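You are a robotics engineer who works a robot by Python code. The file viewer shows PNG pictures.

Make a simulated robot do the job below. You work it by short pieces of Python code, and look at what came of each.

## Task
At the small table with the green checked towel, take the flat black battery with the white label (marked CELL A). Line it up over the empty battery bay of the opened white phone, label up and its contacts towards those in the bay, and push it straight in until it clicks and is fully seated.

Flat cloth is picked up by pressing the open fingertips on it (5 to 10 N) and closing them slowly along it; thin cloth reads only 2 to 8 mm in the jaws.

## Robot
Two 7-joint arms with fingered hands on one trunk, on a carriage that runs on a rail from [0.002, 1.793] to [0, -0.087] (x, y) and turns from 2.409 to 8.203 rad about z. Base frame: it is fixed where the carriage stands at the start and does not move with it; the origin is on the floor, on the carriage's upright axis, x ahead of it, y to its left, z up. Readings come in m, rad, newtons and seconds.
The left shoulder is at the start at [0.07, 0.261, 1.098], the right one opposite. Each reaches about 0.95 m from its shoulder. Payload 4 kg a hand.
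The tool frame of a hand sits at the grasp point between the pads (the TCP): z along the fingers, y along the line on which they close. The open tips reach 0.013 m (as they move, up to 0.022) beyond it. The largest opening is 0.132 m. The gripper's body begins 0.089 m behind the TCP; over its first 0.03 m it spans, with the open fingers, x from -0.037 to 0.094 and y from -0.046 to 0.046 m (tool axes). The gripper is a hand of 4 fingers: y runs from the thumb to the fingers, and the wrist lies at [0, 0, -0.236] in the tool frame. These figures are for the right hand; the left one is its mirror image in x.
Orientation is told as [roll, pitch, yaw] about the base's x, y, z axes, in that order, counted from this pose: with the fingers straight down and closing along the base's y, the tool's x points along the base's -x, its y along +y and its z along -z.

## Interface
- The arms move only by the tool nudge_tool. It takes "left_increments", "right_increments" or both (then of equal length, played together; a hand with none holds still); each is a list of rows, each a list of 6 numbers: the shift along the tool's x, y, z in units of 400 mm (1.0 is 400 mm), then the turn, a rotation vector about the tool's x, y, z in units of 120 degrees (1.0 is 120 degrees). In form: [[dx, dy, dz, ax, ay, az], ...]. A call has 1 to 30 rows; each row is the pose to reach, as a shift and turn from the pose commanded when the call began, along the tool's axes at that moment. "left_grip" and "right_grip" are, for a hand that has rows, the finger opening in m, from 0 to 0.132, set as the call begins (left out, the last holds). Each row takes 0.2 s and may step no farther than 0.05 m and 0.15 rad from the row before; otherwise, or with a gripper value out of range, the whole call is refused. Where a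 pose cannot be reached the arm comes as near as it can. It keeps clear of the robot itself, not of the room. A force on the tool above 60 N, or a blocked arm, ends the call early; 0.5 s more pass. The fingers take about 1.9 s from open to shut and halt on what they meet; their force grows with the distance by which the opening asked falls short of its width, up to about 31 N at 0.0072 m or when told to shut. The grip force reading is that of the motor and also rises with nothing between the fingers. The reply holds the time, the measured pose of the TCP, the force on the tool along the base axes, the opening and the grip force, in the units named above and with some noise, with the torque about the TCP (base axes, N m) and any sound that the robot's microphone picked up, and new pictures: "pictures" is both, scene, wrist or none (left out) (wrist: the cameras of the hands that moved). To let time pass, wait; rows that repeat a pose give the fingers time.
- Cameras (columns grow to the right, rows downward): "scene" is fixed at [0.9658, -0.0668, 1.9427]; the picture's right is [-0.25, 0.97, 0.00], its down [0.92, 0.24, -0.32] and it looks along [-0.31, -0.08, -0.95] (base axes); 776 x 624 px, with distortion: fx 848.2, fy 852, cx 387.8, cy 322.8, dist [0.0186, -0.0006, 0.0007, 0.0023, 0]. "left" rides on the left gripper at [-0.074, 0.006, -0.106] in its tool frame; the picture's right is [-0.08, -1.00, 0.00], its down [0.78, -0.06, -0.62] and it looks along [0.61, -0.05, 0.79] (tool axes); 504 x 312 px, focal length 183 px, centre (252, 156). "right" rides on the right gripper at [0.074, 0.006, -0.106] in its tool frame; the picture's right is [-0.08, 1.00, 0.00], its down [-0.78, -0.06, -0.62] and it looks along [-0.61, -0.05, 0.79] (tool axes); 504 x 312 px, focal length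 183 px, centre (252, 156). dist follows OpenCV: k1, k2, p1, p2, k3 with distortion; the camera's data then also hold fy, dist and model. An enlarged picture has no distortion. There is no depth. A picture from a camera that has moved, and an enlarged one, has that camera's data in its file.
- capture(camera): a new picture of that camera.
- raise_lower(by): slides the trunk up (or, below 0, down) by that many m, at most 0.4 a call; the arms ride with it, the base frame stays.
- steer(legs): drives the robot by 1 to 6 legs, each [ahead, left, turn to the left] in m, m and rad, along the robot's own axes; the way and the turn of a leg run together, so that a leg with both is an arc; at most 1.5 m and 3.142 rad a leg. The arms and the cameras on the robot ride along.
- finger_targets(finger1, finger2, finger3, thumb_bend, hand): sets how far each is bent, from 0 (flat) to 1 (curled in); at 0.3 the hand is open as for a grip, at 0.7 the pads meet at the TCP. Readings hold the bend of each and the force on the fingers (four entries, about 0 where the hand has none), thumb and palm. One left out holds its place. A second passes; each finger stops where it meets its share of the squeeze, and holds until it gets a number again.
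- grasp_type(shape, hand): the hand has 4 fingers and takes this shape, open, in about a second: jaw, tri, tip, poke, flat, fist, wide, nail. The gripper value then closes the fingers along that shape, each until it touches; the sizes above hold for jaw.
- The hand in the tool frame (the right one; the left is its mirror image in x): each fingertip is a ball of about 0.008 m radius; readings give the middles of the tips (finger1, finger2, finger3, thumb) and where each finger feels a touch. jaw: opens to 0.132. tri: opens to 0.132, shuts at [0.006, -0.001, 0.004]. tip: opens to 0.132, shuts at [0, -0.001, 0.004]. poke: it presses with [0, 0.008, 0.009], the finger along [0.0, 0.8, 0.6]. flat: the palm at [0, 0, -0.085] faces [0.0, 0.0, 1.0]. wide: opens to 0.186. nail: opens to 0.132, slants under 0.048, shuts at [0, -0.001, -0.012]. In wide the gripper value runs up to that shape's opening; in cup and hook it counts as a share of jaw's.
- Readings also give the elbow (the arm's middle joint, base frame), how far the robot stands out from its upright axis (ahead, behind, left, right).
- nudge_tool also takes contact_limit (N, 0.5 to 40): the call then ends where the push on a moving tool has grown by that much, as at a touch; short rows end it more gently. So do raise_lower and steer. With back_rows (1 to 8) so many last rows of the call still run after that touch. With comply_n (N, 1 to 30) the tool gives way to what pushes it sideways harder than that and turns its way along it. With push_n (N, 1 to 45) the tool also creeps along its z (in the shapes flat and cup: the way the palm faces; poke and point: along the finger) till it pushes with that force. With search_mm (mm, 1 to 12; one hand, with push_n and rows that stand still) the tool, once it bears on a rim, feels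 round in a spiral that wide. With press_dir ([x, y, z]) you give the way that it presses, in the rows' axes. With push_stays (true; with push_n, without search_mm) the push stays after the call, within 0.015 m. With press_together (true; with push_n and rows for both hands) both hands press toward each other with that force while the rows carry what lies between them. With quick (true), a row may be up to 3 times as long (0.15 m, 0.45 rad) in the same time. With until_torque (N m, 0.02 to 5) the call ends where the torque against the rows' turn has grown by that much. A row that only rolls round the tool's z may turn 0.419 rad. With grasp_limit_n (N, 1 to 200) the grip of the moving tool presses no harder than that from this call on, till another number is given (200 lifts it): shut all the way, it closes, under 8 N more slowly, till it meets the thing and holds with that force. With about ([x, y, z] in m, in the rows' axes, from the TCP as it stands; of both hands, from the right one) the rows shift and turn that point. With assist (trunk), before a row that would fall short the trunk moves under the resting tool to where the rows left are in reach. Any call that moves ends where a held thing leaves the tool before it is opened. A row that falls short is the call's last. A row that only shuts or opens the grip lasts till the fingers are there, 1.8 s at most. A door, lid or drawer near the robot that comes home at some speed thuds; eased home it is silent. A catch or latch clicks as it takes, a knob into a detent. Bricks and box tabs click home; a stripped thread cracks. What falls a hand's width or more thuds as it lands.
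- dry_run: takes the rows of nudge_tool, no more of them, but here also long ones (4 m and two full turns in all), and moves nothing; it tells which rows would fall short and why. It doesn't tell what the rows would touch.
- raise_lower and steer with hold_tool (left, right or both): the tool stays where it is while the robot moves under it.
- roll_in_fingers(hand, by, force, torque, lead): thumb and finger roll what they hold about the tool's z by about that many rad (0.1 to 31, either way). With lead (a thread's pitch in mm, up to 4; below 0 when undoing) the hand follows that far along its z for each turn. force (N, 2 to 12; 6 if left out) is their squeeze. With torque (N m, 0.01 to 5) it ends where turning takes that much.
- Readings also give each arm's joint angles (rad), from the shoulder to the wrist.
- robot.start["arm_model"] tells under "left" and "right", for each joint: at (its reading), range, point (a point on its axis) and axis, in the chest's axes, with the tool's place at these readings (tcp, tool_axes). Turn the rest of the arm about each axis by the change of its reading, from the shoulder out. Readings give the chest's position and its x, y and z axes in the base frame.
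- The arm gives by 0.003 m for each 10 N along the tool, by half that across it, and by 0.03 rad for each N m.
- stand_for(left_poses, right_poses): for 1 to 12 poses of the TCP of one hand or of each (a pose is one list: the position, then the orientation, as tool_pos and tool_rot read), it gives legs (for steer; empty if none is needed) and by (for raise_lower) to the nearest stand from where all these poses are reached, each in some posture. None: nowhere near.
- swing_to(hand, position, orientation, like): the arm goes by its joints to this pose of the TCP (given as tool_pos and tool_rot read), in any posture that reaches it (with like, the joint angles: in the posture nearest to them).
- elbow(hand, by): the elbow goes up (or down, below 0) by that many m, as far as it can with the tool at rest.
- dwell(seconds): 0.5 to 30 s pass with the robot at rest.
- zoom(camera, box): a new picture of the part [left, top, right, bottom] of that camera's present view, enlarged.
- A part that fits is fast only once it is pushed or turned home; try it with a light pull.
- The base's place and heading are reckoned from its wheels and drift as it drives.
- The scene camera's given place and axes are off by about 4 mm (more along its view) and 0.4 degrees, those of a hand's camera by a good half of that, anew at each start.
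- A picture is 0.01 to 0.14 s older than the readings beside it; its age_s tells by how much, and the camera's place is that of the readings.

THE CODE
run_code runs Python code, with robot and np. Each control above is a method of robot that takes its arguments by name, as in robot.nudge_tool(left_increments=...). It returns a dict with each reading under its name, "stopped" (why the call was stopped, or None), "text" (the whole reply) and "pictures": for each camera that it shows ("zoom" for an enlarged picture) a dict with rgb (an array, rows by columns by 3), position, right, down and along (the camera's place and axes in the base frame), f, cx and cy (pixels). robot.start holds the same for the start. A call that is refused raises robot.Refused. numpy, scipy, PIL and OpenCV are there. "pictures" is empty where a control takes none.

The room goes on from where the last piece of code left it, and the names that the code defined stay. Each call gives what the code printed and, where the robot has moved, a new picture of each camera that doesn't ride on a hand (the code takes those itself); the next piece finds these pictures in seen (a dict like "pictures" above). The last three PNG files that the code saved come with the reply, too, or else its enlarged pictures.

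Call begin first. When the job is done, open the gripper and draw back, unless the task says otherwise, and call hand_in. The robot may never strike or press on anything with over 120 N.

Request:
begin()

```text
The code runs in /workdir/runs/start0.
t: 0.0
left_tool_pos: [0.5541, 0.0705, 0.9483]
left_tool_rot: [-0.002, -0.001, 0.0]
left_wrist_force: [-0.3, 0.4, -0.1]
left_wrist_torque: [-0.01, -0.01, -0.01]
left_grip_width: 0.1318
left_finger_force: 0.1
left_shape: jaw
left_bend: [0.3, 0.3, 0.3, 0.3]
left_finger forces: [0.1, 0.0, 0.0, 0.0, 0.0, 0.0]
left_fingertips: [[-0.0223, 0.074, 0.0054], [0.0006, 0.074, 0.0048], [0.0227, 0.0743, 0.0049], [0.0001, -0.0758, 0.0028]]
left_joint angles: [1.545, 0.367, -1.278, 1.443, -1.634, 1.848, -0.506]
left_elbow: [0.4286, 0.366, 1.1001]
right_tool_pos: [0.5111, -0.4348, 1.0185]
right_tool_rot: [0.0, 0.0, 0.001]
right_wrist_force: [0.4, -0.4, -0.9]
right_wrist_torque: [-0.01, -0.03, -0.01]
right_grip_width: 0.1317
right_finger_force: 0.1
right_shape: jaw
right_bend: [0.3, 0.3, 0.3, 0.3]
right_finger forces: [0.0, 0.0, 0.1, 0.1, 0.1, 0.1]
right_fingertips: [[0.0233, 0.0741, 0.0042], [0.0004, 0.0736, 0.0045], [-0.0224, 0.0738, 0.0046], [0.0001, -0.0753, 0.0033]]
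right_joint angles: [1.592, 1.141, -1.152, 1.56, -1.566, 2.011, 1.993]
right_elbow: [0.2504, -0.5903, 1.1153]
trunk travel left (down, up): [-0.575, 0.365]
robot x, y, heading: [0.0028, -0.004, 0.002]
stands out: [0.661, 0.218, 2.004, 0.66]
chest position: [0.0009, 0.0004, 1.0979]
chest axes: [[1.0, 0.0, 0.0], [0.0, 1.0, 0.0], [0.0, 0.0, 1.0]]
at 0 s; pictures: scene
```

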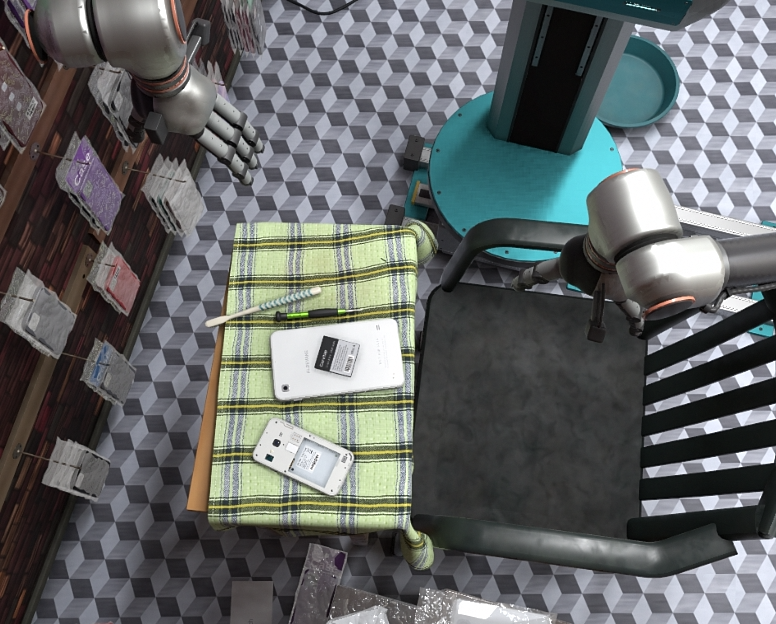

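```python
from PIL import Image
import json
print(robot.start.keys())
print(robot.start['arm_model'])
print({k:v for k,v in robot.start['pictures']['scene'].items() if k!='rgb'})
def save(p,name):
    Image.fromarray(np.asarray(p['rgb']).astype(np.uint8)).save(name)
z1=robot.zoom(camera='scene',box=[200,270,420,520])
z2=robot.zoom(camera='scene',box=[290,320,390,400])
z3=robot.zoom(camera='scene',box=[245,405,365,505])
for i,z in enumerate([z1,z2,z3]):
    p=z['pictures']['zoom']; print({k:v for k,v in p.items() if k!='rgb'}, p['rgb'].shape); save(p,f'z{i}.png')
```

```text
dict_keys(['stopped', 'text', 't', 'left_tool_pos', 'left_tool_rot', 'left_wrist_force', 'left_wrist_torque', 'left_grip_width', 'left_finger_force', 'left_shape', 'left_bend', 'left_finger forces', 'left_fingertips', 'left_joint angles', 'left_elbow', 'right_tool_pos', 'right_tool_rot', 'right_wrist_force', 'right_wrist_torque', 'right_grip_width', 'right_finger_force', 'right_shape', 'right_bend', 'right_finger forces', 'right_fingertips', 'right_joint angles', 'right_elbow', 'trunk travel left (down, up)', 'robot x, y, heading', 'stands out', 'chest position', 'chest axes', 'pictures', 'arm_model'])
{'left': {'at': [1.54374, 0.36669, -1.27758, 1.44339, -1.63345, 1.84795, -0.50667], 'range': [[-1.15192, 2.96706], [-0.40143, 2.56563], [-2.56563, 2.56563], [0.03491, 2.51327], [-2.86234, 2.86234], [-2.00713, 2.00713], [-3.00197, 3.00197]], 'point': [[0.07, 0.1879, 0.0], [0.07, 0.261, 0.0], [0.1743, 0.3011, -0.0028], [0.4287, 0.3666, -0.0006], [0.5056, 0.2924, 0.0264], [0.5539, 0.0721, 0.088], [0.5539, 0.072, 0.033]], 'axis': [[0.0, -1.0, 0.0], [0.0271, 0.0, 0.9996], [-0.9332, -0.3585, 0.0252], [0.0777, -0.2697, -0.9598], [-0.4667, 0.8409, -0.2741], [0.8744, 0.4852, -0.0003], [0.0, 0.0006, 1.0]], 'slides':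 [False, False, False, False, False, False, False], 'tcp': [0.5539, 0.0719, -0.1483], 'tool_axes': [[-1.0, 0.0001, 0.0], [0.0001, 1.0, -0.0006], [0.0, -0.0006, -1.0]]}, 'right': {'at': [1.59209, 1.14057, -1.15104, 1.56015, -1.56608, 2.00992, 1.99334], 'range': [[-1.15192, 2.96706], [-0.40143, 2.56563], [-2.56563, 2.56563], [0.03491, 2.51327], [-2.86234, 2.86234], [-2.00713, 2.00713], [-3.00197, 3.00197]], 'point': [[0.07, -0.188, 0.0], [0.07, -0.2611, 0.0], [0.1166, -0.3626, 0.001], [0.2511, -0.5878, 0.0166], [0.3511, -0.5771, 0.0617], [0.5101, -0.4347, 0.1573], [0.5101, -0.4347, 0.1023]], 'axis': [[0.0, -1.0, 0.0], [0.0214, 0.0, -0.9998], [0.4169, -0.9089, 0.0089], [-0.3898, -0.1699, 0.9051], [0.8255, 0.3711, 0.4252], [-0.4099, 0.9121, 0.0], [0.0, 0.0, -1.0]], 'slides': [False, False, False, False, False, False, False], 'tcp': [0.5101, -0.4347, -0.0791], 'tool_axes': [[-1.0, 0.0001, 0.0], [0.0001, 1.0, 0.0], [0.0, 0.0, -1.0]]}}
{'position': array([ 0.9658, -0.0668,  1.9427]), 'right': array([-0.2542,  0.9672,  0.    ]), 'down': array([ 0.9168,  0.241 , -0.3183]), 'along': array([-0.3079, -0.0809, -0.948 ]), 'f': 848.2, 'cx': 387.8, 'cy': 322.8, 'fy': 852.0, 'dist': array([ 0.0186, -0.0006,  0.0007,  0.0023,  0.    ]), 'model': 'radial', 'age_s': 0.039}
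{'position': array([ 0.9658, -0.0668,  1.9427]), 'right': array([-0.2542,  0.9672,  0.    ]), 'down': array([ 0.9168,  0.241 , -0.3183]), 'along': array([-0.3079, -0.0809, -0.948 ]), 'f': 2143.8, 'cx': 584.7, 'cy': 132.8, 'age_s': 0.039} (628, 776, 3)
{'position': array([ 0.9658, -0.0668,  1.9427]), 'right': array([-0.2542,  0.9672,  0.    ]), 'down': array([ 0.9168,  0.241 , -0.3183]), 'along': array([-0.3079, -0.0809, -0.948 ]), 'f': 6576.2, 'cx': 758.7, 'cy': 27.2, 'age_s': 0.039} (628, 776, 3)
{'position': array([ 0.9658, -0.0668,  1.9427]), 'right': array([-0.2542,  0.9672,  0.    ]), 'down': array([ 0.9168,  0.241 , -0.3183]), 'along': array([-0.3079, -0.0809, -0.948 ]), 'f': 5365.7, 'cx': 912.0, 'cy': -517.7, 'age_s': 0.039} (628, 776, 3)
at 0 s; pictures: z0.png, z1.png, z2.png
```

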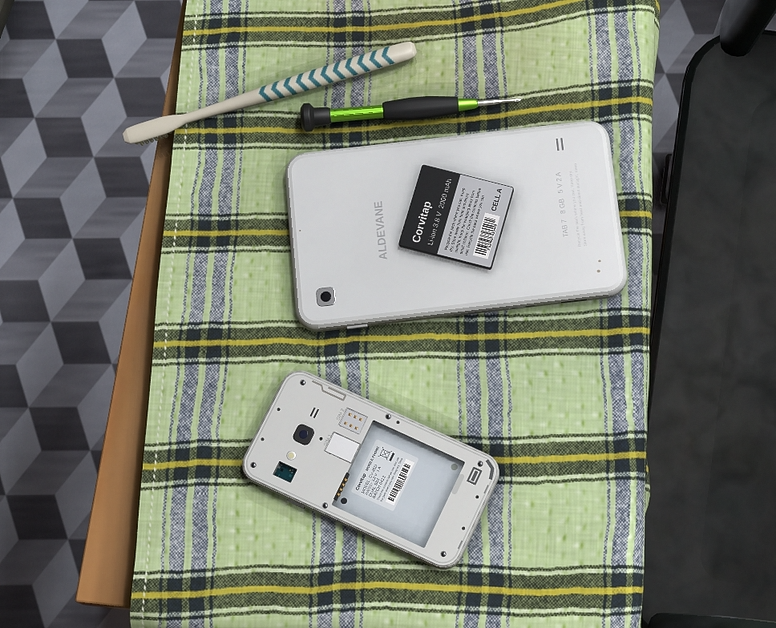

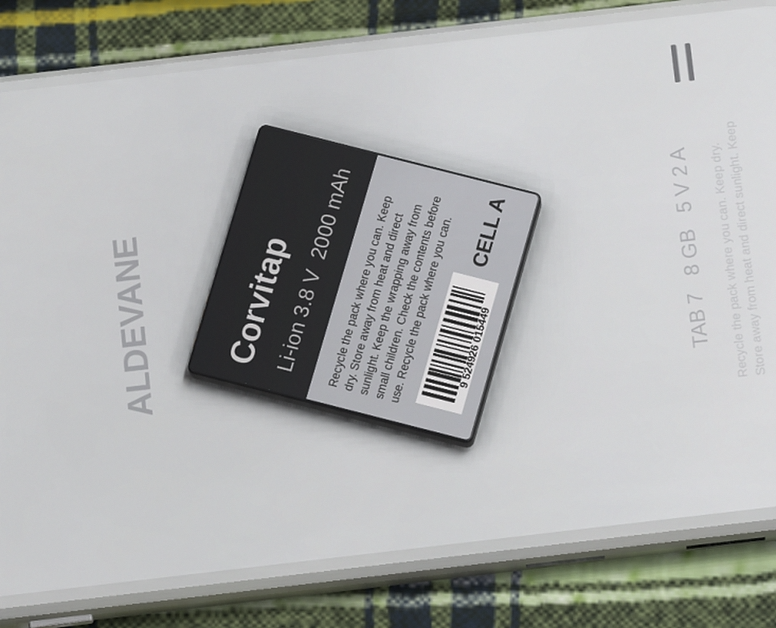

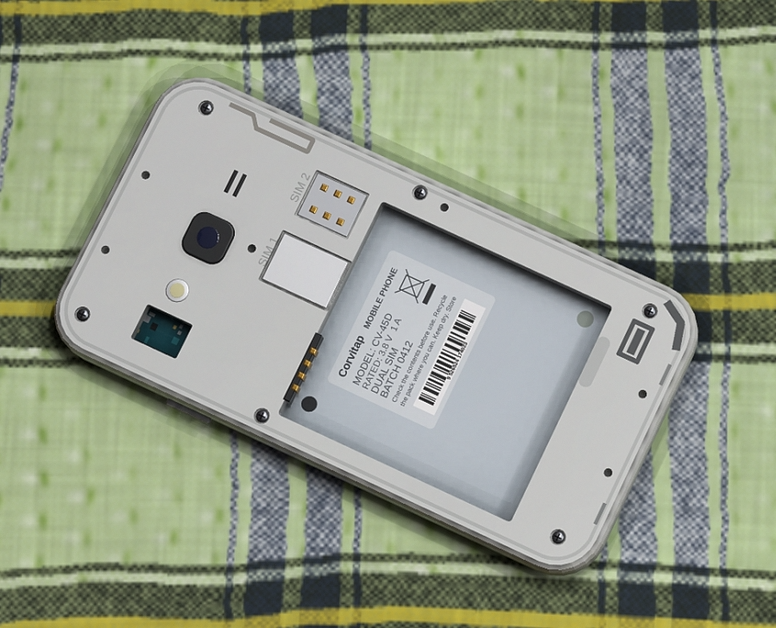

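```python
import cv2
from scipy.spatial.transform import Rotation as Rot
np.set_printoptions(precision=4,suppress=True)
R0=np.diag([-1.,1,-1])
def rpy2R(r): return Rot.from_euler('xyz',r).as_matrix()@R0
def R2rpy(R): return Rot.from_matrix(R@R0.T).as_euler('xyz')
def ray(p,u,v):
    f=p['f']; fy=p.get('fy',f)
    if 'dist' in p and p['dist'] is not None:
        K=np.array([[f,0,p['cx']],[0,fy,p['cy']],[0,0,1.]])
        x,y=cv2.undistortPoints(np.array([[[u,v]]],float),K,np.array(p['dist'],float))[0,0]
    else: x,y=(u-p['cx'])/f,(v-p['cy'])/fy
    d=np.array(p['along'])+x*np.array(p['right'])+y*np.array(p['down'])
    return np.array(p['position'],float),d/np.linalg.norm(d)
def onz(p,u,v,z):
    o,d=ray(p,u,v); return o+d*(z-o[2])/d[2]
def proj(p,X):
    X=np.asarray(X,float)-p['position']; z=X@p['along']
    return np.stack([p['cx']+p['f']*(X@p['right'])/z,p['cy']+p.get('fy',p['f'])*(X@p['down'])/z],-1)
def tri(rays):
    A=np.zeros((3,3));b=np.zeros(3)
    for o,d in rays:
        M=np.eye(3)-np.outer(d,d);A+=M;b+=M@o
    X=np.linalg.solve(A,b)
    return X,[np.linalg.norm(np.cross(X-o,d)) for o,d in rays]
def meta(p): return {k:v for k,v in p.items() if k!='rgb'}
Z0=[z['pictures']['zoom'] for z in (z1,z2,z3)]
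c=robot.capture(camera='right'); print(c['text']); p=c['pictures']['right']; print(meta(p))
Image.fromarray(p['rgb']).resize((1008,624),Image.LANCZOS).save('r.png')
c=robot.capture(camera='left'); p2=c['pictures']['left']; print(meta(p2))
Image.fromarray(p2['rgb']).resize((1008,624),Image.LANCZOS).save('l.png')
```

```text
taken
{'position': array([ 0.4355, -0.4293,  1.1229]), 'right': array([ 0.0767,  0.9971, -0.0018]), 'down': array([ 0.7845, -0.0593,  0.6173]), 'along': array([ 0.6153, -0.0488, -0.7868]), 'f': 183.1, 'cx': 252.0, 'cy': 156.0, 'age_s': 0.025}
{'position': array([0.6282, 0.0777, 1.0545]), 'right': array([ 0.0769, -0.997 ,  0.001 ]), 'down': array([-0.7852, -0.06  ,  0.6163]), 'along': array([-0.6144, -0.0482, -0.7875]), 'f': 183.1, 'cx': 252.0, 'cy': 156.0, 'age_s': 0.033}
at 0 s; pictures: r.png, l.png
```

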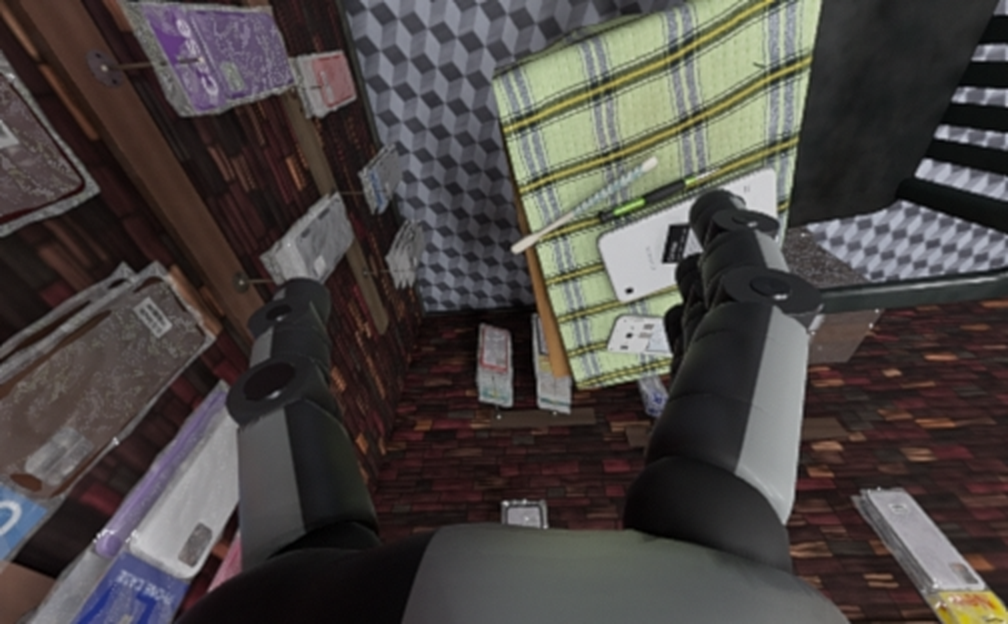

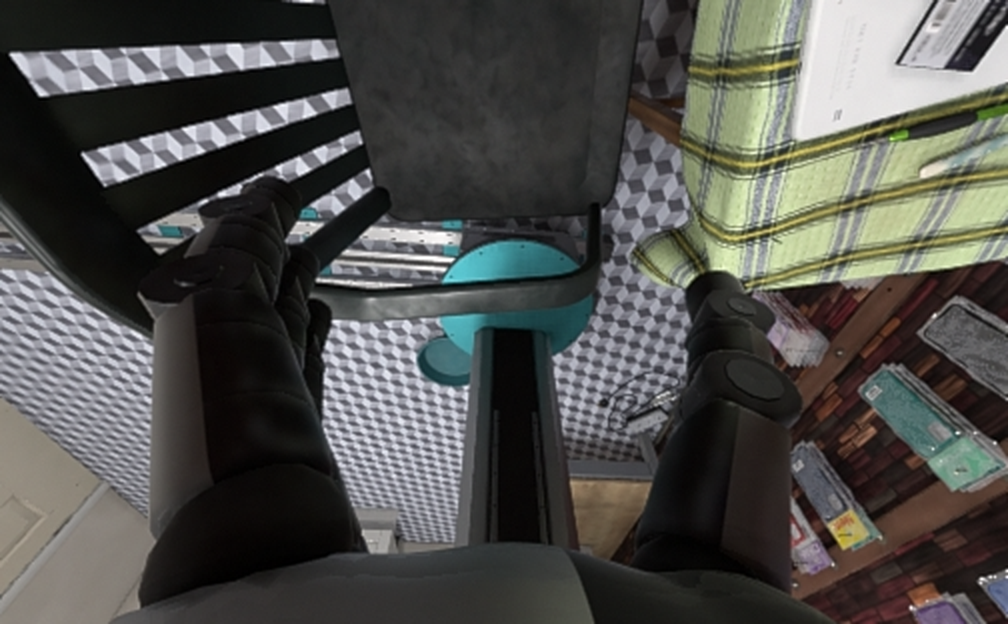

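```python
print(tri([ray(p,629/2,291/2),ray(Z0[0],325,296)]))
print(tri([ray(p2,838/2,116/2),ray(Z0[0],560,144)]))
print(tri([ray(p2,971/2,71/2),ray(Z0[1],261,126)]))
print(tri([ray(p2,896/2,64/2),ray(Z0[1],541,194)]))
zr=robot.zoom(camera='right',box=[280,70,400,190])['pictures']['zoom']; save(zr,'zr.png'); print(meta(zr))
zl=robot.zoom(camera='left',box=[400,0,504,80])['pictures']['zoom']; save(zl,'zl.png'); print(meta(zl))
```

```text
(array([ 0.7108, -0.2908,  0.7416]), [np.float64(0.0021964475243717676), np.float64(0.002196447524371536)])
(array([ 0.5907, -0.1803,  0.7453]), [np.float64(0.0033353856041938934), np.float64(0.0033353856041937937)])
(array([ 0.6248, -0.2543,  0.7476]), [np.float64(0.003831406713221089), np.float64(0.0038314067132209774)])
(array([ 0.6245, -0.1988,  0.7475]), [np.float64(0.004069849768015914), np.float64(0.004069849768015823)])
{'position': array([ 0.4355, -0.4293,  1.1229]), 'right': array([ 0.0767,  0.9971, -0.0018]), 'down': array([ 0.7845, -0.0593,  0.6173]), 'along': array([ 0.6153, -0.0488, -0.7868]), 'f': 476.2, 'cx': 23.2, 'cy': 223.6, 'age_s': 0.025}
{'position': array([0.6282, 0.0777, 1.0545]), 'right': array([ 0.0769, -0.997 ,  0.001 ]), 'down': array([-0.7852, -0.06  ,  0.6163]), 'along': array([-0.6144, -0.0482, -0.7875]), 'f': 714.3, 'cx': -478.8, 'cy': 608.4, 'age_s': 0.033}
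at 0 s; pictures: zr.png, zl.png
```

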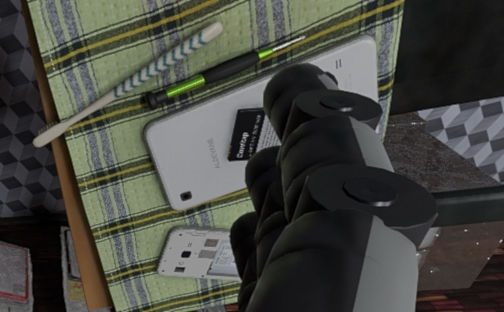

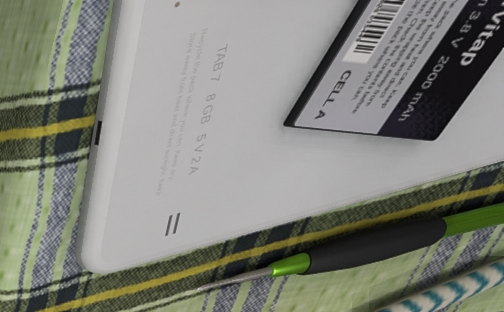

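```python
bc=np.array([onz(Z0[1],u,v,0.747) for u,v in [(260,124),(542,193),(472,442),(187,372)]])
print(bc, bc.mean(0))
for i in range(4):
    d=bc[(i+1)%4]-bc[i]; print(np.linalg.norm(d),np.degrees(np.arctan2(d[1],d[0])))
yc=np.array([onz(Z0[2],u,v,0.742) for u,v in [(382,202),(611,306),(512,522),(278,413)]])
print(yc, yc.mean(0))
for i in range(4):
    d=yc[(i+1)%4]-yc[i]; print(np.linalg.norm(d),np.degrees(np.arctan2(d[1],d[0])))
print(robot.dry_run.__doc__)
```

```text
[[ 0.6205 -0.2559  0.747 ]
 [ 0.6201 -0.2002  0.747 ]
 [ 0.6706 -0.2     0.747 ]
 [ 0.6711 -0.2556  0.747 ]] [ 0.6456 -0.228   0.747 ]
0.05569797647030135 90.4074363061844
0.05052203895408475 0.2450102980679516
0.05560423275904506 -89.46193385708288
0.050648633106545174 -179.64837336132484
[[ 0.7721 -0.2415  0.742 ]
 [ 0.7816 -0.185   0.742 ]
 [ 0.8334 -0.1932  0.742 ]
 [ 0.8236 -0.2504  0.742 ]] [ 0.8027 -0.2175  0.742 ]
0.057226391316129326 80.40887467037707
0.05244596857383943 -8.97751171840384
0.0580044877805198 -99.80250909615638
0.05222940981220733 170.17187953800243
None
at 0 s; pictures: none, as the robot has not moved
```

```python
S=robot.start['pictures']['scene']
for nm,uv,z in [('wall foot',(205,190),0),('wall foot2',(35,610),0),('case',(180,195),0.45),('seat back',(645,400),0.45),('tbl',(235,225),0.732),('tbl',(415,228),0.732),('tbl',(412,530),0.732),('tbl',(190,510),0.732)]:
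    print(nm,onz(S,*uv,z))
print(robot.stand_for(right_poses=[[0.6456,-0.228,0.76,0,0,1.578],[0.8027,-0.2175,0.76,0,0,1.40],[0.8027,-0.2175,0.86,0,0,1.40],[0.6456,-0.228,0.86,0,0,1.578]]))
```

```text
wall foot [ 0.1094 -0.774   0.    ]
wall foot2 [ 1.1597 -0.8061  0.    ]
case [ 0.3305 -0.654   0.45  ]
seat back [0.5044 0.2892 0.45  ]
tbl [ 0.4778 -0.4426  0.732 ]
tbl [ 0.4112 -0.1686  0.732 ]
tbl [ 0.8565 -0.0609  0.732 ]
tbl [ 0.9093 -0.3684  0.732 ]
{'stopped': None, 'text': 'legs: [[0.0, 0.0, 1.047]]\nby: 0.0', 'legs': [[0.0, 0.0, 1.047]], 'by': 0.0, 'pictures': {}}
at 0 s; pictures: scene
```

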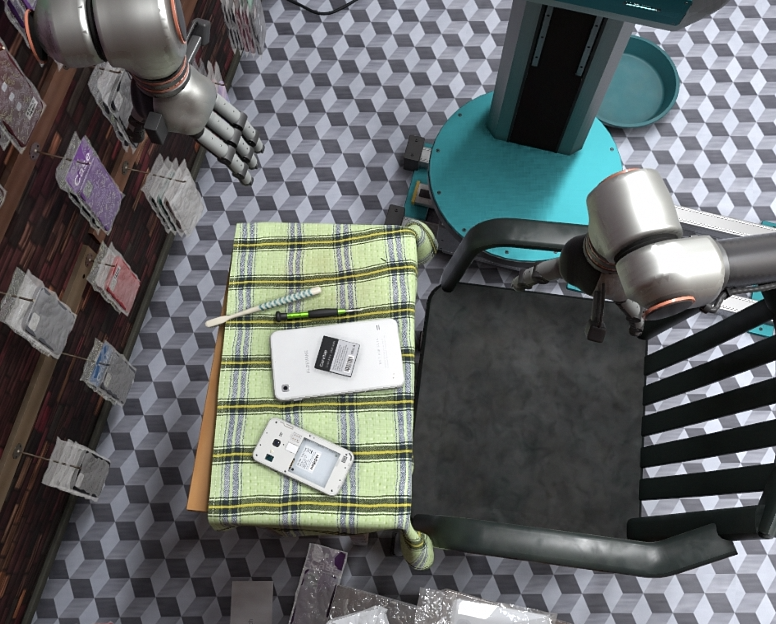

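```python
ST={'r':robot.start}
def upd(r):
    ST['r']=r; return r
def pose(h='right',r=None):
    r=r or ST['r']; return np.array(r[h+'_tool_pos'],float),rpy2R(r[h+'_tool_rot'])
def rows_to(P,R,h='right',step=0.03,astep=0.1,n=None,frm=None):
    p0,Rc=frm or pose(h)
    d=Rc.T@(np.asarray(P,float)-p0); a=Rot.from_matrix(Rc.T@R).as_rotvec()
    n=n or int(max(1,np.ceil(np.linalg.norm(d)/step),np.ceil(np.linalg.norm(a)/astep)))
    return [list(np.r_[d*k/n/0.4,a*k/n/np.radians(120)]) for k in range(1,n+1)]
def brief(r,h='right'):
    print('t',r['t'],'stopped',r['stopped'],'pos',r[h+'_tool_pos'],'rot',r[h+'_tool_rot'],'F',r[h+'_wrist_force'],'T',r[h+'_wrist_torque'],'w',r[h+'_grip_width'],'ff',r[h+'_finger_force'])
    for l in r['text'].split('\n'):
        if any(w in l.lower() for w in ['sound','click','short','stop','thud','heard']): print('   >>',l)
def goto(P,R,h='right',step=0.03,astep=0.1,n=None,**kw):
    rows=rows_to(P,R,h,step,astep,n)
    r=upd(robot.nudge_tool(**{h+'_increments':rows},**kw)); brief(r,h); return r
def shift(d,h='right',step=0.03,n=None,**kw):
    p0,Rc=pose(h); return goto(p0+np.array(d),Rc,h,step,n=n,**kw)
def yawR(y): return rpy2R([0,0,y])
r=shift([-0.03,0.03,0.15],'left')
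print(r['left_elbow'],r['left_joint angles'])
r=upd(robot.steer(legs=[[0,0,0.6]])); print(r['text'])
```

```text
t 1.7 stopped None pos [0.5254, 0.1005, 1.0998] rot [-0.004, -0.001, 0.0] F [0.5, -0.4, -0.1] T [0.0, 0.02, -0.02] w 0.1318 ff 0.1
[0.3882, 0.3912, 1.2447] [1.997, 0.438, -1.553, 1.414, -1.213, 1.819, -0.546]
t: 3.6
left_tool_pos: [0.3725, 0.3812, 1.098]
left_tool_rot: [-0.004, -0.001, 0.606]
left_wrist_force: [-0.8, 0.6, -0.3]
left_wrist_torque: [-0.01, 0.0, 0.0]
left_grip_width: 0.1318
left_finger_force: 0.2
left_shape: jaw
left_bend: [0.3, 0.3, 0.3, 0.3]
left_finger forces: [0.0, 0.1, 0.1, 0.0, 0.0, 0.1]
left_fingertips: [[-0.0223, 0.074, 0.0054], [0.0006, 0.074, 0.0048], [0.0227, 0.0743, 0.0049], [0.0001, -0.0758, 0.0028]]
left_joint angles: [1.995, 0.438, -1.552, 1.415, -1.213, 1.819, -0.545]
left_elbow: [0.0978, 0.5443, 1.2404]
right_tool_pos: [0.6673, -0.0672, 1.0187]
right_tool_rot: [-0.001, 0.001, 0.605]
right_wrist_force: [0.9, 0.0, 0.4]
right_wrist_torque: [-0.01, 0.01, 0.04]
right_grip_width: 0.1317
right_finger_force: 0.1
right_shape: jaw
right_bend: [0.3, 0.3, 0.3, 0.3]
right_finger forces: [0.1, 0.0, 0.0, 0.0, 0.0, 0.0]
right_fingertips: [[0.0233, 0.0741, 0.0042], [0.0004, 0.0736, 0.0045], [-0.0224, 0.0738, 0.0046], [0.0001, -0.0753, 0.0033]]
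right_joint angles: [1.592, 1.14, -1.15, 1.559, -1.567, 2.012, 1.993]
right_elbow: [0.5418, -0.3421, 1.1129]
trunk travel left (down, up): [-0.575, 0.365]
robot x, y, heading: [0.0, -0.0016, 0.607]
stands out: [1.242, 0.269, 1.716, 0.659]
chest position: [0.0006, 0.001, 1.0984]
chest axes: [[0.8224, 0.5689, -0.0002], [-0.5689, 0.8224, -0.0009], [-0.0004, 0.0008, 1.0]]
at 4 s; pictures: scene
```

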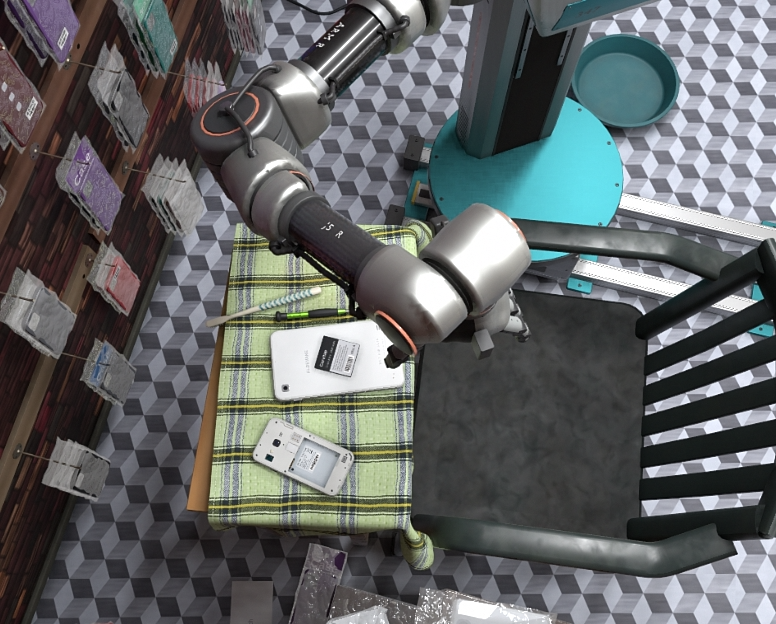

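```python
for P,y in [([0.6456,-0.31,0.82],1.578),([0.8027,-0.2175,0.755],1.40),([0.8027,-0.2175,0.85],1.40),([0.6456,-0.228,0.755],1.578)]:
    print(robot.dry_run(right_increments=rows_to(P,yawR(y)))['text'])
```

```text
every row is in reach
right fingertips at the last pose, as now bent (base frame): [[0.571, -0.334, 0.815], [0.571, -0.311, 0.815], [0.571, -0.288, 0.815], [0.72, -0.31, 0.816]]
every row is in reach
right fingertips at the last pose, as now bent (base frame): [[0.725, -0.228, 0.75], [0.729, -0.205, 0.75], [0.733, -0.183, 0.75], [0.876, -0.23, 0.751]]
every row is in reach
right fingertips at the last pose, as now bent (base frame): [[0.725, -0.228, 0.845], [0.729, -0.205, 0.845], [0.733, -0.182, 0.845], [0.876, -0.23, 0.846]]
every row is in reach
right fingertips at the last pose, as now bent (base frame): [[0.571, -0.252, 0.75], [0.571, -0.229, 0.75], [0.571, -0.206, 0.75], [0.72, -0.228, 0.751]]
at 4 s; pictures: scene
```

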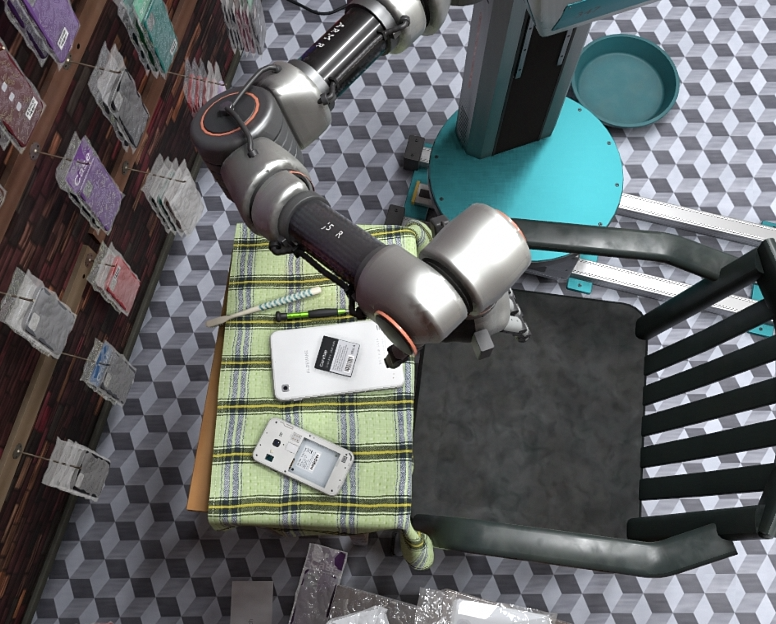

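```python
r=goto([0.6456,-0.30,0.90],yawR(1.578))
r=goto([0.6456,-0.30,0.80],yawR(1.578),contact_limit=5)
print(r['right_joint angles'],r['right_elbow'],r['chest position'])
def cap(cam='right',name=None,k=2):
    p=robot.capture(camera=cam)['pictures'][cam]
    if name: Image.fromarray(p['rgb']).resize((p['rgb'].shape[1]*k,p['rgb'].shape[0]*k),Image.LANCZOS).save(name)
    return p
def zoomat(cam,p,X,w,name=None,k=2):
    u,v=proj(p,X); H,W=p['rgb'].shape[:2]; h=w*H/W
    l=min(max(u-w/2,0),W-w); t=min(max(v-h/2,0),H-h)
    z=robot.zoom(camera=cam,box=[int(round(l)),int(round(t)),int(round(l+w)),int(round(t+h))])['pictures']['zoom']
    if name: Image.fromarray(z['rgb']).resize((z['rgb'].shape[1]*k,z['rgb'].shape[0]*k),Image.LANCZOS).save(name)
    return z
pa=cap('right','a.png'); za=zoomat('right',pa,[0.6456,-0.235,0.747],84,'b.png'); print(meta(za))
```

```text
t 6.1 stopped None pos [0.6459, -0.2996, 0.8995] rot [-0.001, -0.003, 1.58] F [-0.4, 0.2, -0.8] T [0.0, 0.01, 0.01] w 0.1317 ff 0.0
t 10.6 stopped None pos [0.6438, -0.3008, 0.8009] rot [0.003, 0.003, 1.577] F [0.5, 0.3, 0.4] T [0.01, 0.02, 0.02] w 0.1317 ff 0.0
[1.326, 1.752, -1.541, 1.712, -1.559, 1.36, 0.559] [0.392, -0.5012, 1.1081] [-0.0006, -0.0003, 1.0986]
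{'position': array([ 0.6383, -0.3745,  0.9067]), 'right': array([-0.9973,  0.0739,  0.0003]), 'down': array([0.0584, 0.7863, 0.6151]), 'along': array([ 0.0453,  0.6135, -0.7885]), 'f': 1098.9, 'cx': 234.0, 'cy': 96.0, 'age_s': 0.049}
at 11 s; pictures: scene, a.png, b.png
```

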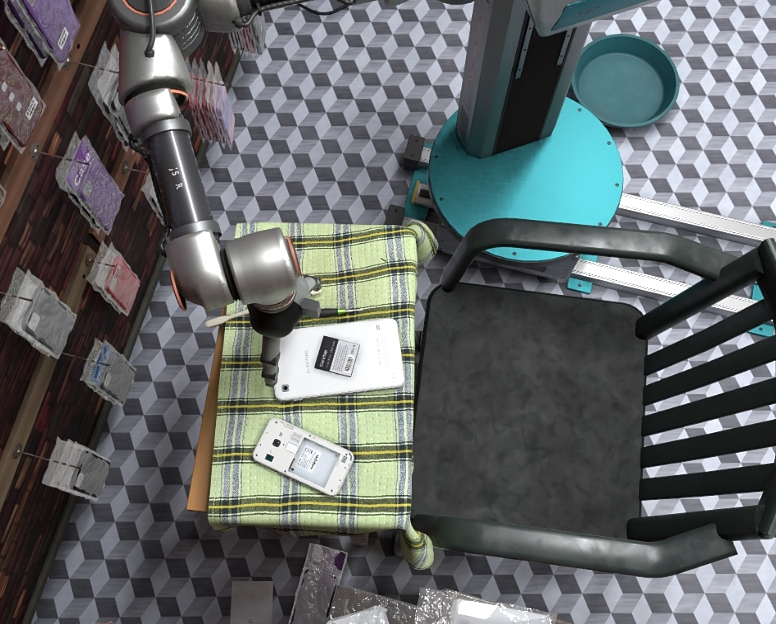

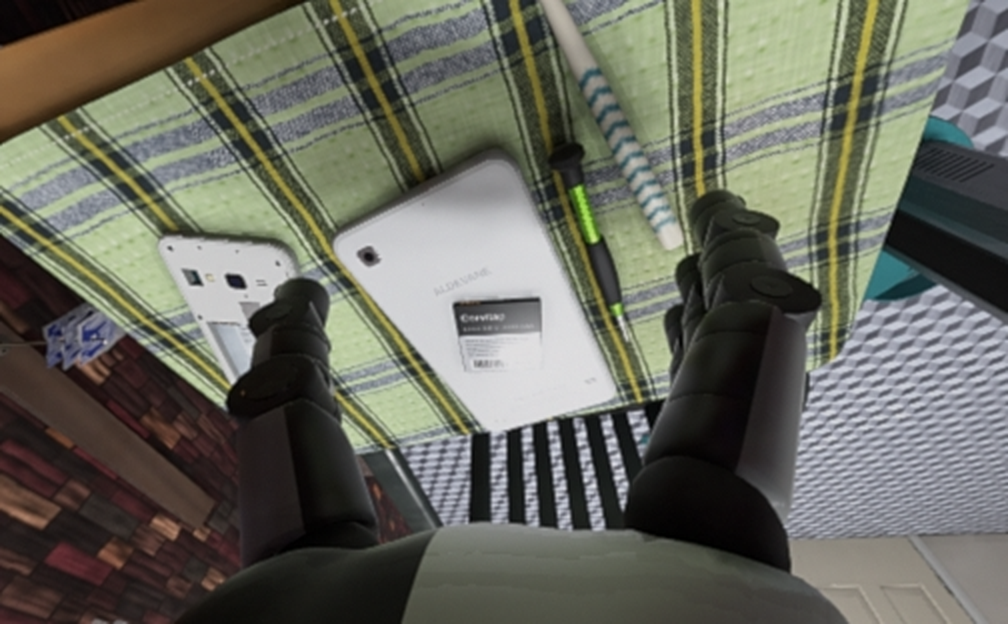

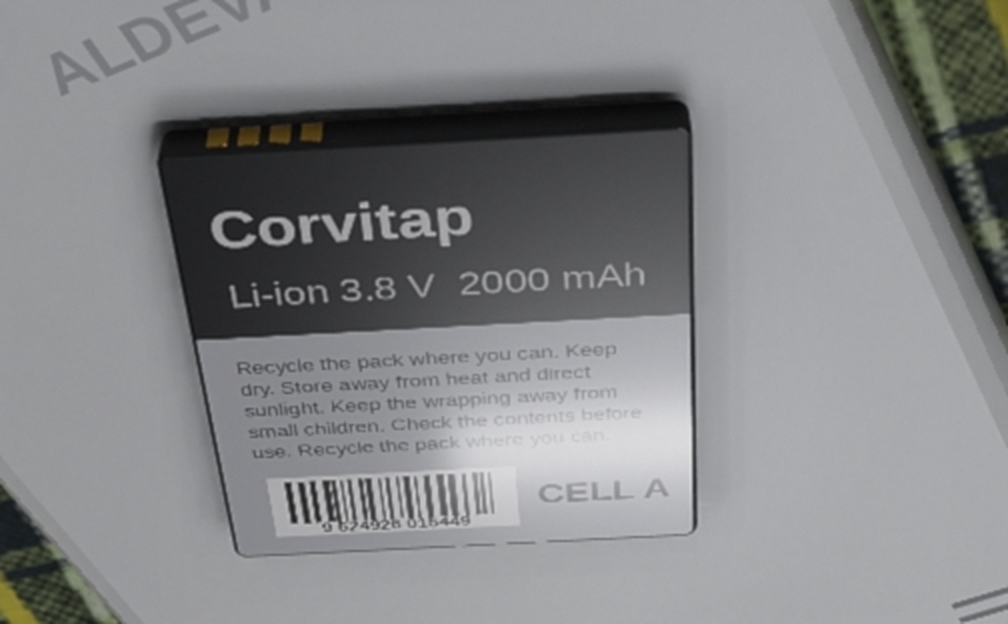

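```python
V={}
V['b0']=(za,ST['r'])
r=goto([0.6456,-0.228,0.80],yawR(1.578))
r=upd(robot.dwell(seconds=0.5)); brief(r)
pb=cap(); zb=zoomat('right',pb,[0.6456,-0.228,0.747],130,'b1.png'); V['b1']=(zb,r)
r=goto([0.8027,-0.2175,0.80],yawR(1.402))
r=upd(robot.dwell(seconds=0.5)); brief(r)
pb=cap(); zb=zoomat('right',pb,[0.8027,-0.2175,0.742],150,'p1.png'); V['p1']=(zb,r)
r=goto([0.8027-0.012,-0.2175-0.07,0.80],yawR(1.402))
r=upd(robot.dwell(seconds=0.5)); brief(r)
pb=cap(); zb=zoomat('right',pb,[0.8027,-0.2205,0.742],100,'p0.png'); V['p0']=(zb,r)
```

```text
t 11.6 stopped None pos [0.6473, -0.2284, 0.7996] rot [0.003, 0.005, 1.577] F [0.1, -1.2, 0.9] T [-0.04, 0.0, 0.02] w 0.1317 ff 0.1
t 12.1 stopped None pos [0.6471, -0.2288, 0.7999] rot [0.003, 0.003, 1.577] F [0.1, -0.4, -0.4] T [0.0, -0.05, 0.0] w 0.1317 ff 0.1
t 13.8 stopped None pos [0.8043, -0.217, 0.8] rot [0.0, -0.002, 1.405] F [-0.8, 0.5, -0.4] T [0.04, -0.01, 0.04] w 0.1317 ff 0.1
t 14.3 stopped None pos [0.804, -0.2168, 0.8004] rot [-0.003, 0.001, 1.405] F [-0.1, 0.3, -0.7] T [0.0, 0.03, 0.01] w 0.1317 ff 0.1
t 15.3 stopped None pos [0.789, -0.288, 0.8011] rot [-0.005, -0.001, 1.405] F [0.0, -0.1, 0.2] T [-0.02, -0.01, 0.02] w 0.1317 ff 0.1
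t 15.8 stopped None pos [0.7893, -0.2883, 0.801] rot [-0.003, 0.001, 1.405] F [0.3, 0.0, -0.3] T [-0.02, 0.02, 0.0] w 0.1317 ff 0.1
at 16 s; pictures: scene, b1.png, p1.png, p0.png
```

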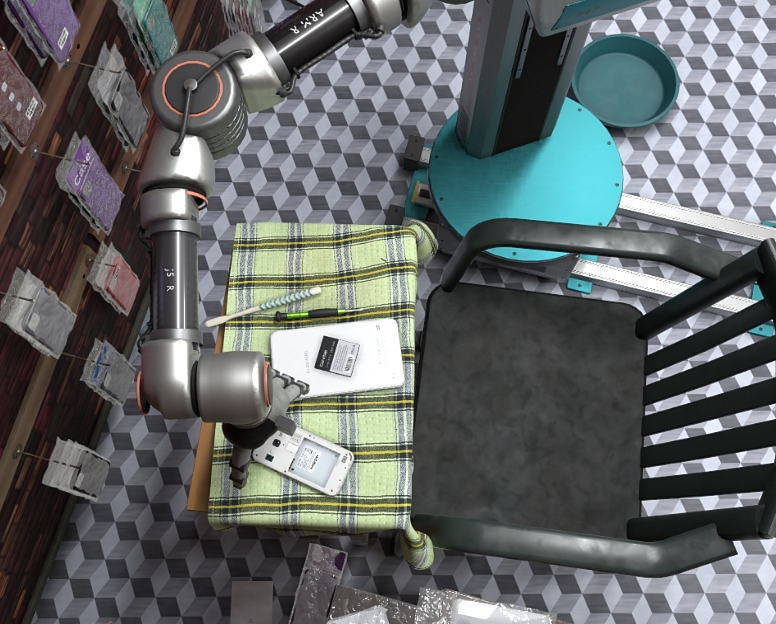

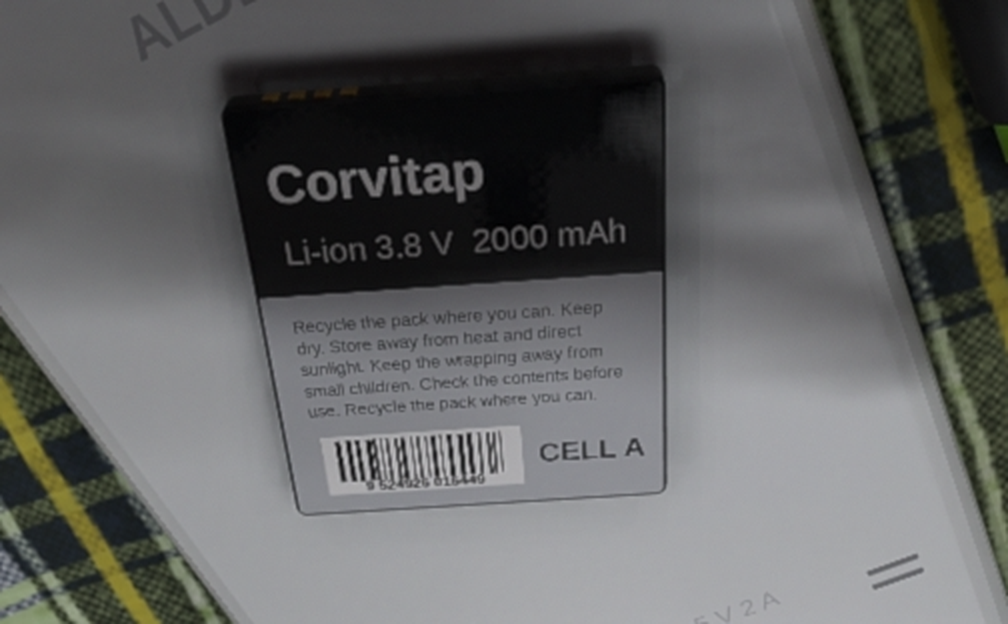

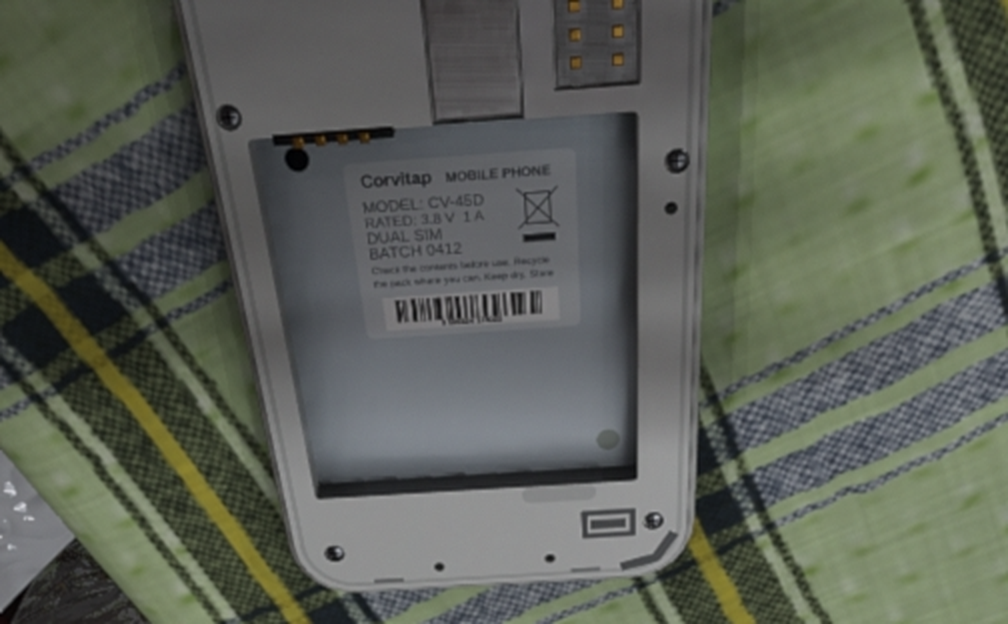

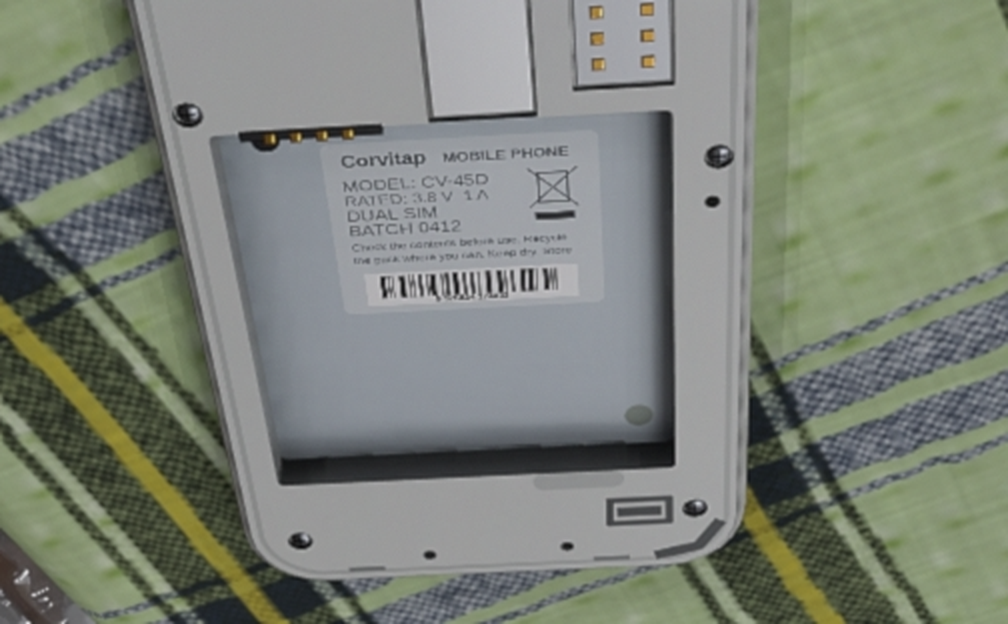

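```python
def T2(k1,k2,l1,l2):
    out=[]
    for a,b in zip(l1,l2):
        X,e=tri([ray(V[k1][0],a[0]/2,a[1]/2),ray(V[k2][0],b[0]/2,b[1]/2)]); print(X,np.round(e[0]*1000,2)); out.append(X)
    return np.array(out)
def quad(c):
    print('centre',c.mean(0))
    for i in range(4):
        d=c[(i+1)%4]-c[i]; print('  %.2f mm %.2f deg'%(1000*np.linalg.norm(d),np.degrees(np.arctan2(d[1],d[0]))),end=';')
    print()
bayA=[(210,138),(672,111),(675,465),(279,485)]; bayB=[(249,140),(637,112),(636,479),(316,498)]
bay=T2('p0','p1',bayA,bayB); quad(bay)
print('screws'); scr=T2('p0','p1',[(712,202),(567,546),(430,555)],[(671,208),(550,558),(439,567)])
print('floor'); T2('p0','p1',[(638,414)],[(608,439)])
print('bat'); bt=T2('b0','b1',[(196,339),(689,314),(275,537),(520,524),(267,478),(515,466)],[(259,297),(663,271),(329,495),(524,483),(320,437),(521,425)])
for k,l in [('b0',[(157,159),(691,128),(697,533),(236,558)]),('b1',[(220,112),(665,80),(667,493),(298,517)])]:
    quad(np.array([onz(V[k][0],u/2,v/2,bt[:,2].mean()) for u,v in l]))
for k,l in [('p0',bayA),('p1',bayB)]:
    quad(np.array([onz(V[k][0],u/2,v/2,bay[:,2].mean()) for u,v in l]))
```

```text
[ 0.8313 -0.2463  0.7323] 0.04
[ 0.7789 -0.2369  0.7316] 0.11
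[ 0.7889 -0.1786  0.7306] 0.23
[ 0.8416 -0.1885  0.7316] 0.15
centre [ 0.8102 -0.2125  0.7315]
  53.34 mm 169.79 deg;  59.14 mm 80.24 deg;  53.61 mm -10.62 deg;  58.76 mm -100.02 deg;
screws
[ 0.7765 -0.2227  0.7317] 0.03
[ 0.8063 -0.1666  0.7311] 0.12
[ 0.8254 -0.1695  0.7312] 0.19
floor
[ 0.7923 -0.1844  0.7258] 0.06
bat
[ 0.6763 -0.2296  0.7419] 0.1
[ 0.6268 -0.2296  0.7423] 0.21
[ 0.672  -0.2005  0.7418] 0.15
[ 0.6454 -0.2004  0.7417] 0.09
[ 0.6718 -0.2095  0.7418] 0.07
[ 0.6454 -0.2095  0.742 ] 0.18
centre [ 0.6516 -0.225   0.7419]
  50.09 mm 179.89 deg;  54.49 mm 90.01 deg;  50.28 mm 0.24 deg;  54.80 mm -90.18 deg;
centre [ 0.6514 -0.2248  0.7419]
  50.32 mm 179.86 deg;  54.55 mm 90.12 deg;  50.42 mm 0.23 deg;  54.88 mm -89.99 deg;
centre [ 0.8101 -0.2126  0.7315]
  53.58 mm 170.32 deg;  58.16 mm 80.29 deg;  53.62 mm -9.58 deg;  58.26 mm -99.75 deg;
centre [ 0.8103 -0.2127  0.7315]
  53.44 mm 170.02 deg;  58.53 mm 80.03 deg;  53.45 mm -9.92 deg;  58.59 mm -99.98 deg;
at 16 s; pictures: none, as the robot has not moved
```

```python
r=goto([0.6515,-0.2249,0.80],yawR(np.pi/2))
def hold(n=1,h='right',**kw):
    return upd(robot.nudge_tool(**{h+'_increments':[[0]*6]*n},**kw))
ims=[]
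for sh in ['jaw','tri','nail']:
    r=upd(robot.grasp_type(shape=sh,hand='right'))
    for w in [0.064,0.05]+([0.04] if sh=='nail' else []):
        r=hold(2,right_grip=w); r=hold(3); print(sh,w,r['right_grip_width'],r['right_fingertips'],r['right_bend'])
        if w==0.05: ims.append(cap()['rgb'])
ims.append(cap()['rgb'])
Image.fromarray(np.vstack([np.hstack(ims[:2]),np.hstack(ims[2:])])).resize((1512,936),Image.LANCZOS).save('a.png')
```

```text
t 17.4 stopped None pos [0.6495, -0.2239, 0.7993] rot [-0.002, -0.005, 1.559] F [-1.0, -0.4, -0.7] T [0.02, 0.02, 0.01] w 0.1317 ff 0.0
jaw 0.064 0.0639 [[0.0229, 0.0401, 0.0045], [-0.0003, 0.0398, 0.0052], [-0.023, 0.0404, 0.0051], [-0.0009, -0.0419, 0.0038]] [0.51, 0.51, 0.51, 0.5]
jaw 0.05 0.0499 [[0.0228, 0.0332, 0.0047], [0.0, 0.0336, 0.0043], [-0.0224, 0.033, 0.0054], [-0.0009, -0.0334, 0.0028]] [0.55, 0.55, 0.55, 0.55]
tri 0.064 0.0632 [[0.0238, 0.0389, 0.0059], [0.0001, 0.0389, 0.0043], [-0.023, 0.1026, -0.0118], [-0.0004, -0.0421, 0.003]] [0.51, 0.51, 0.01, 0.51]
tri 0.05 0.0501 [[0.0226, 0.0329, 0.0053], [0.0, 0.0335, 0.0054], [-0.023, 0.1026, -0.0118], [0.0003, -0.0334, 0.0026]] [0.55, 0.55, 0.0, 0.55]
nail 0.064 0.0639 [[0.0233, 0.1014, -0.0097], [0.0002, 0.0399, -0.0001], [-0.023, 0.0984, -0.0087], [0.0002, -0.0414, -0.0021]] [0.02, 0.52, 0.04, 0.42]
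nail 0.05 0.0502 [[0.0224, 0.1026, -0.0118], [0.0001, 0.0324, -0.0094], [-0.023, 0.096, -0.0062], [-0.0005, -0.0353, -0.0106]] [0.01, 0.58, 0.07, 0.42]
nail 0.04 0.0393 [[0.0232, 0.0983, -0.0093], [-0.0006, 0.0283, -0.0099], [-0.0224, 0.0996, -0.0095], [-0.0005, -0.0301, -0.0118]] [0.04, 0.62, 0.03, 0.45]
at 37 s; pictures: scene, a.png
```

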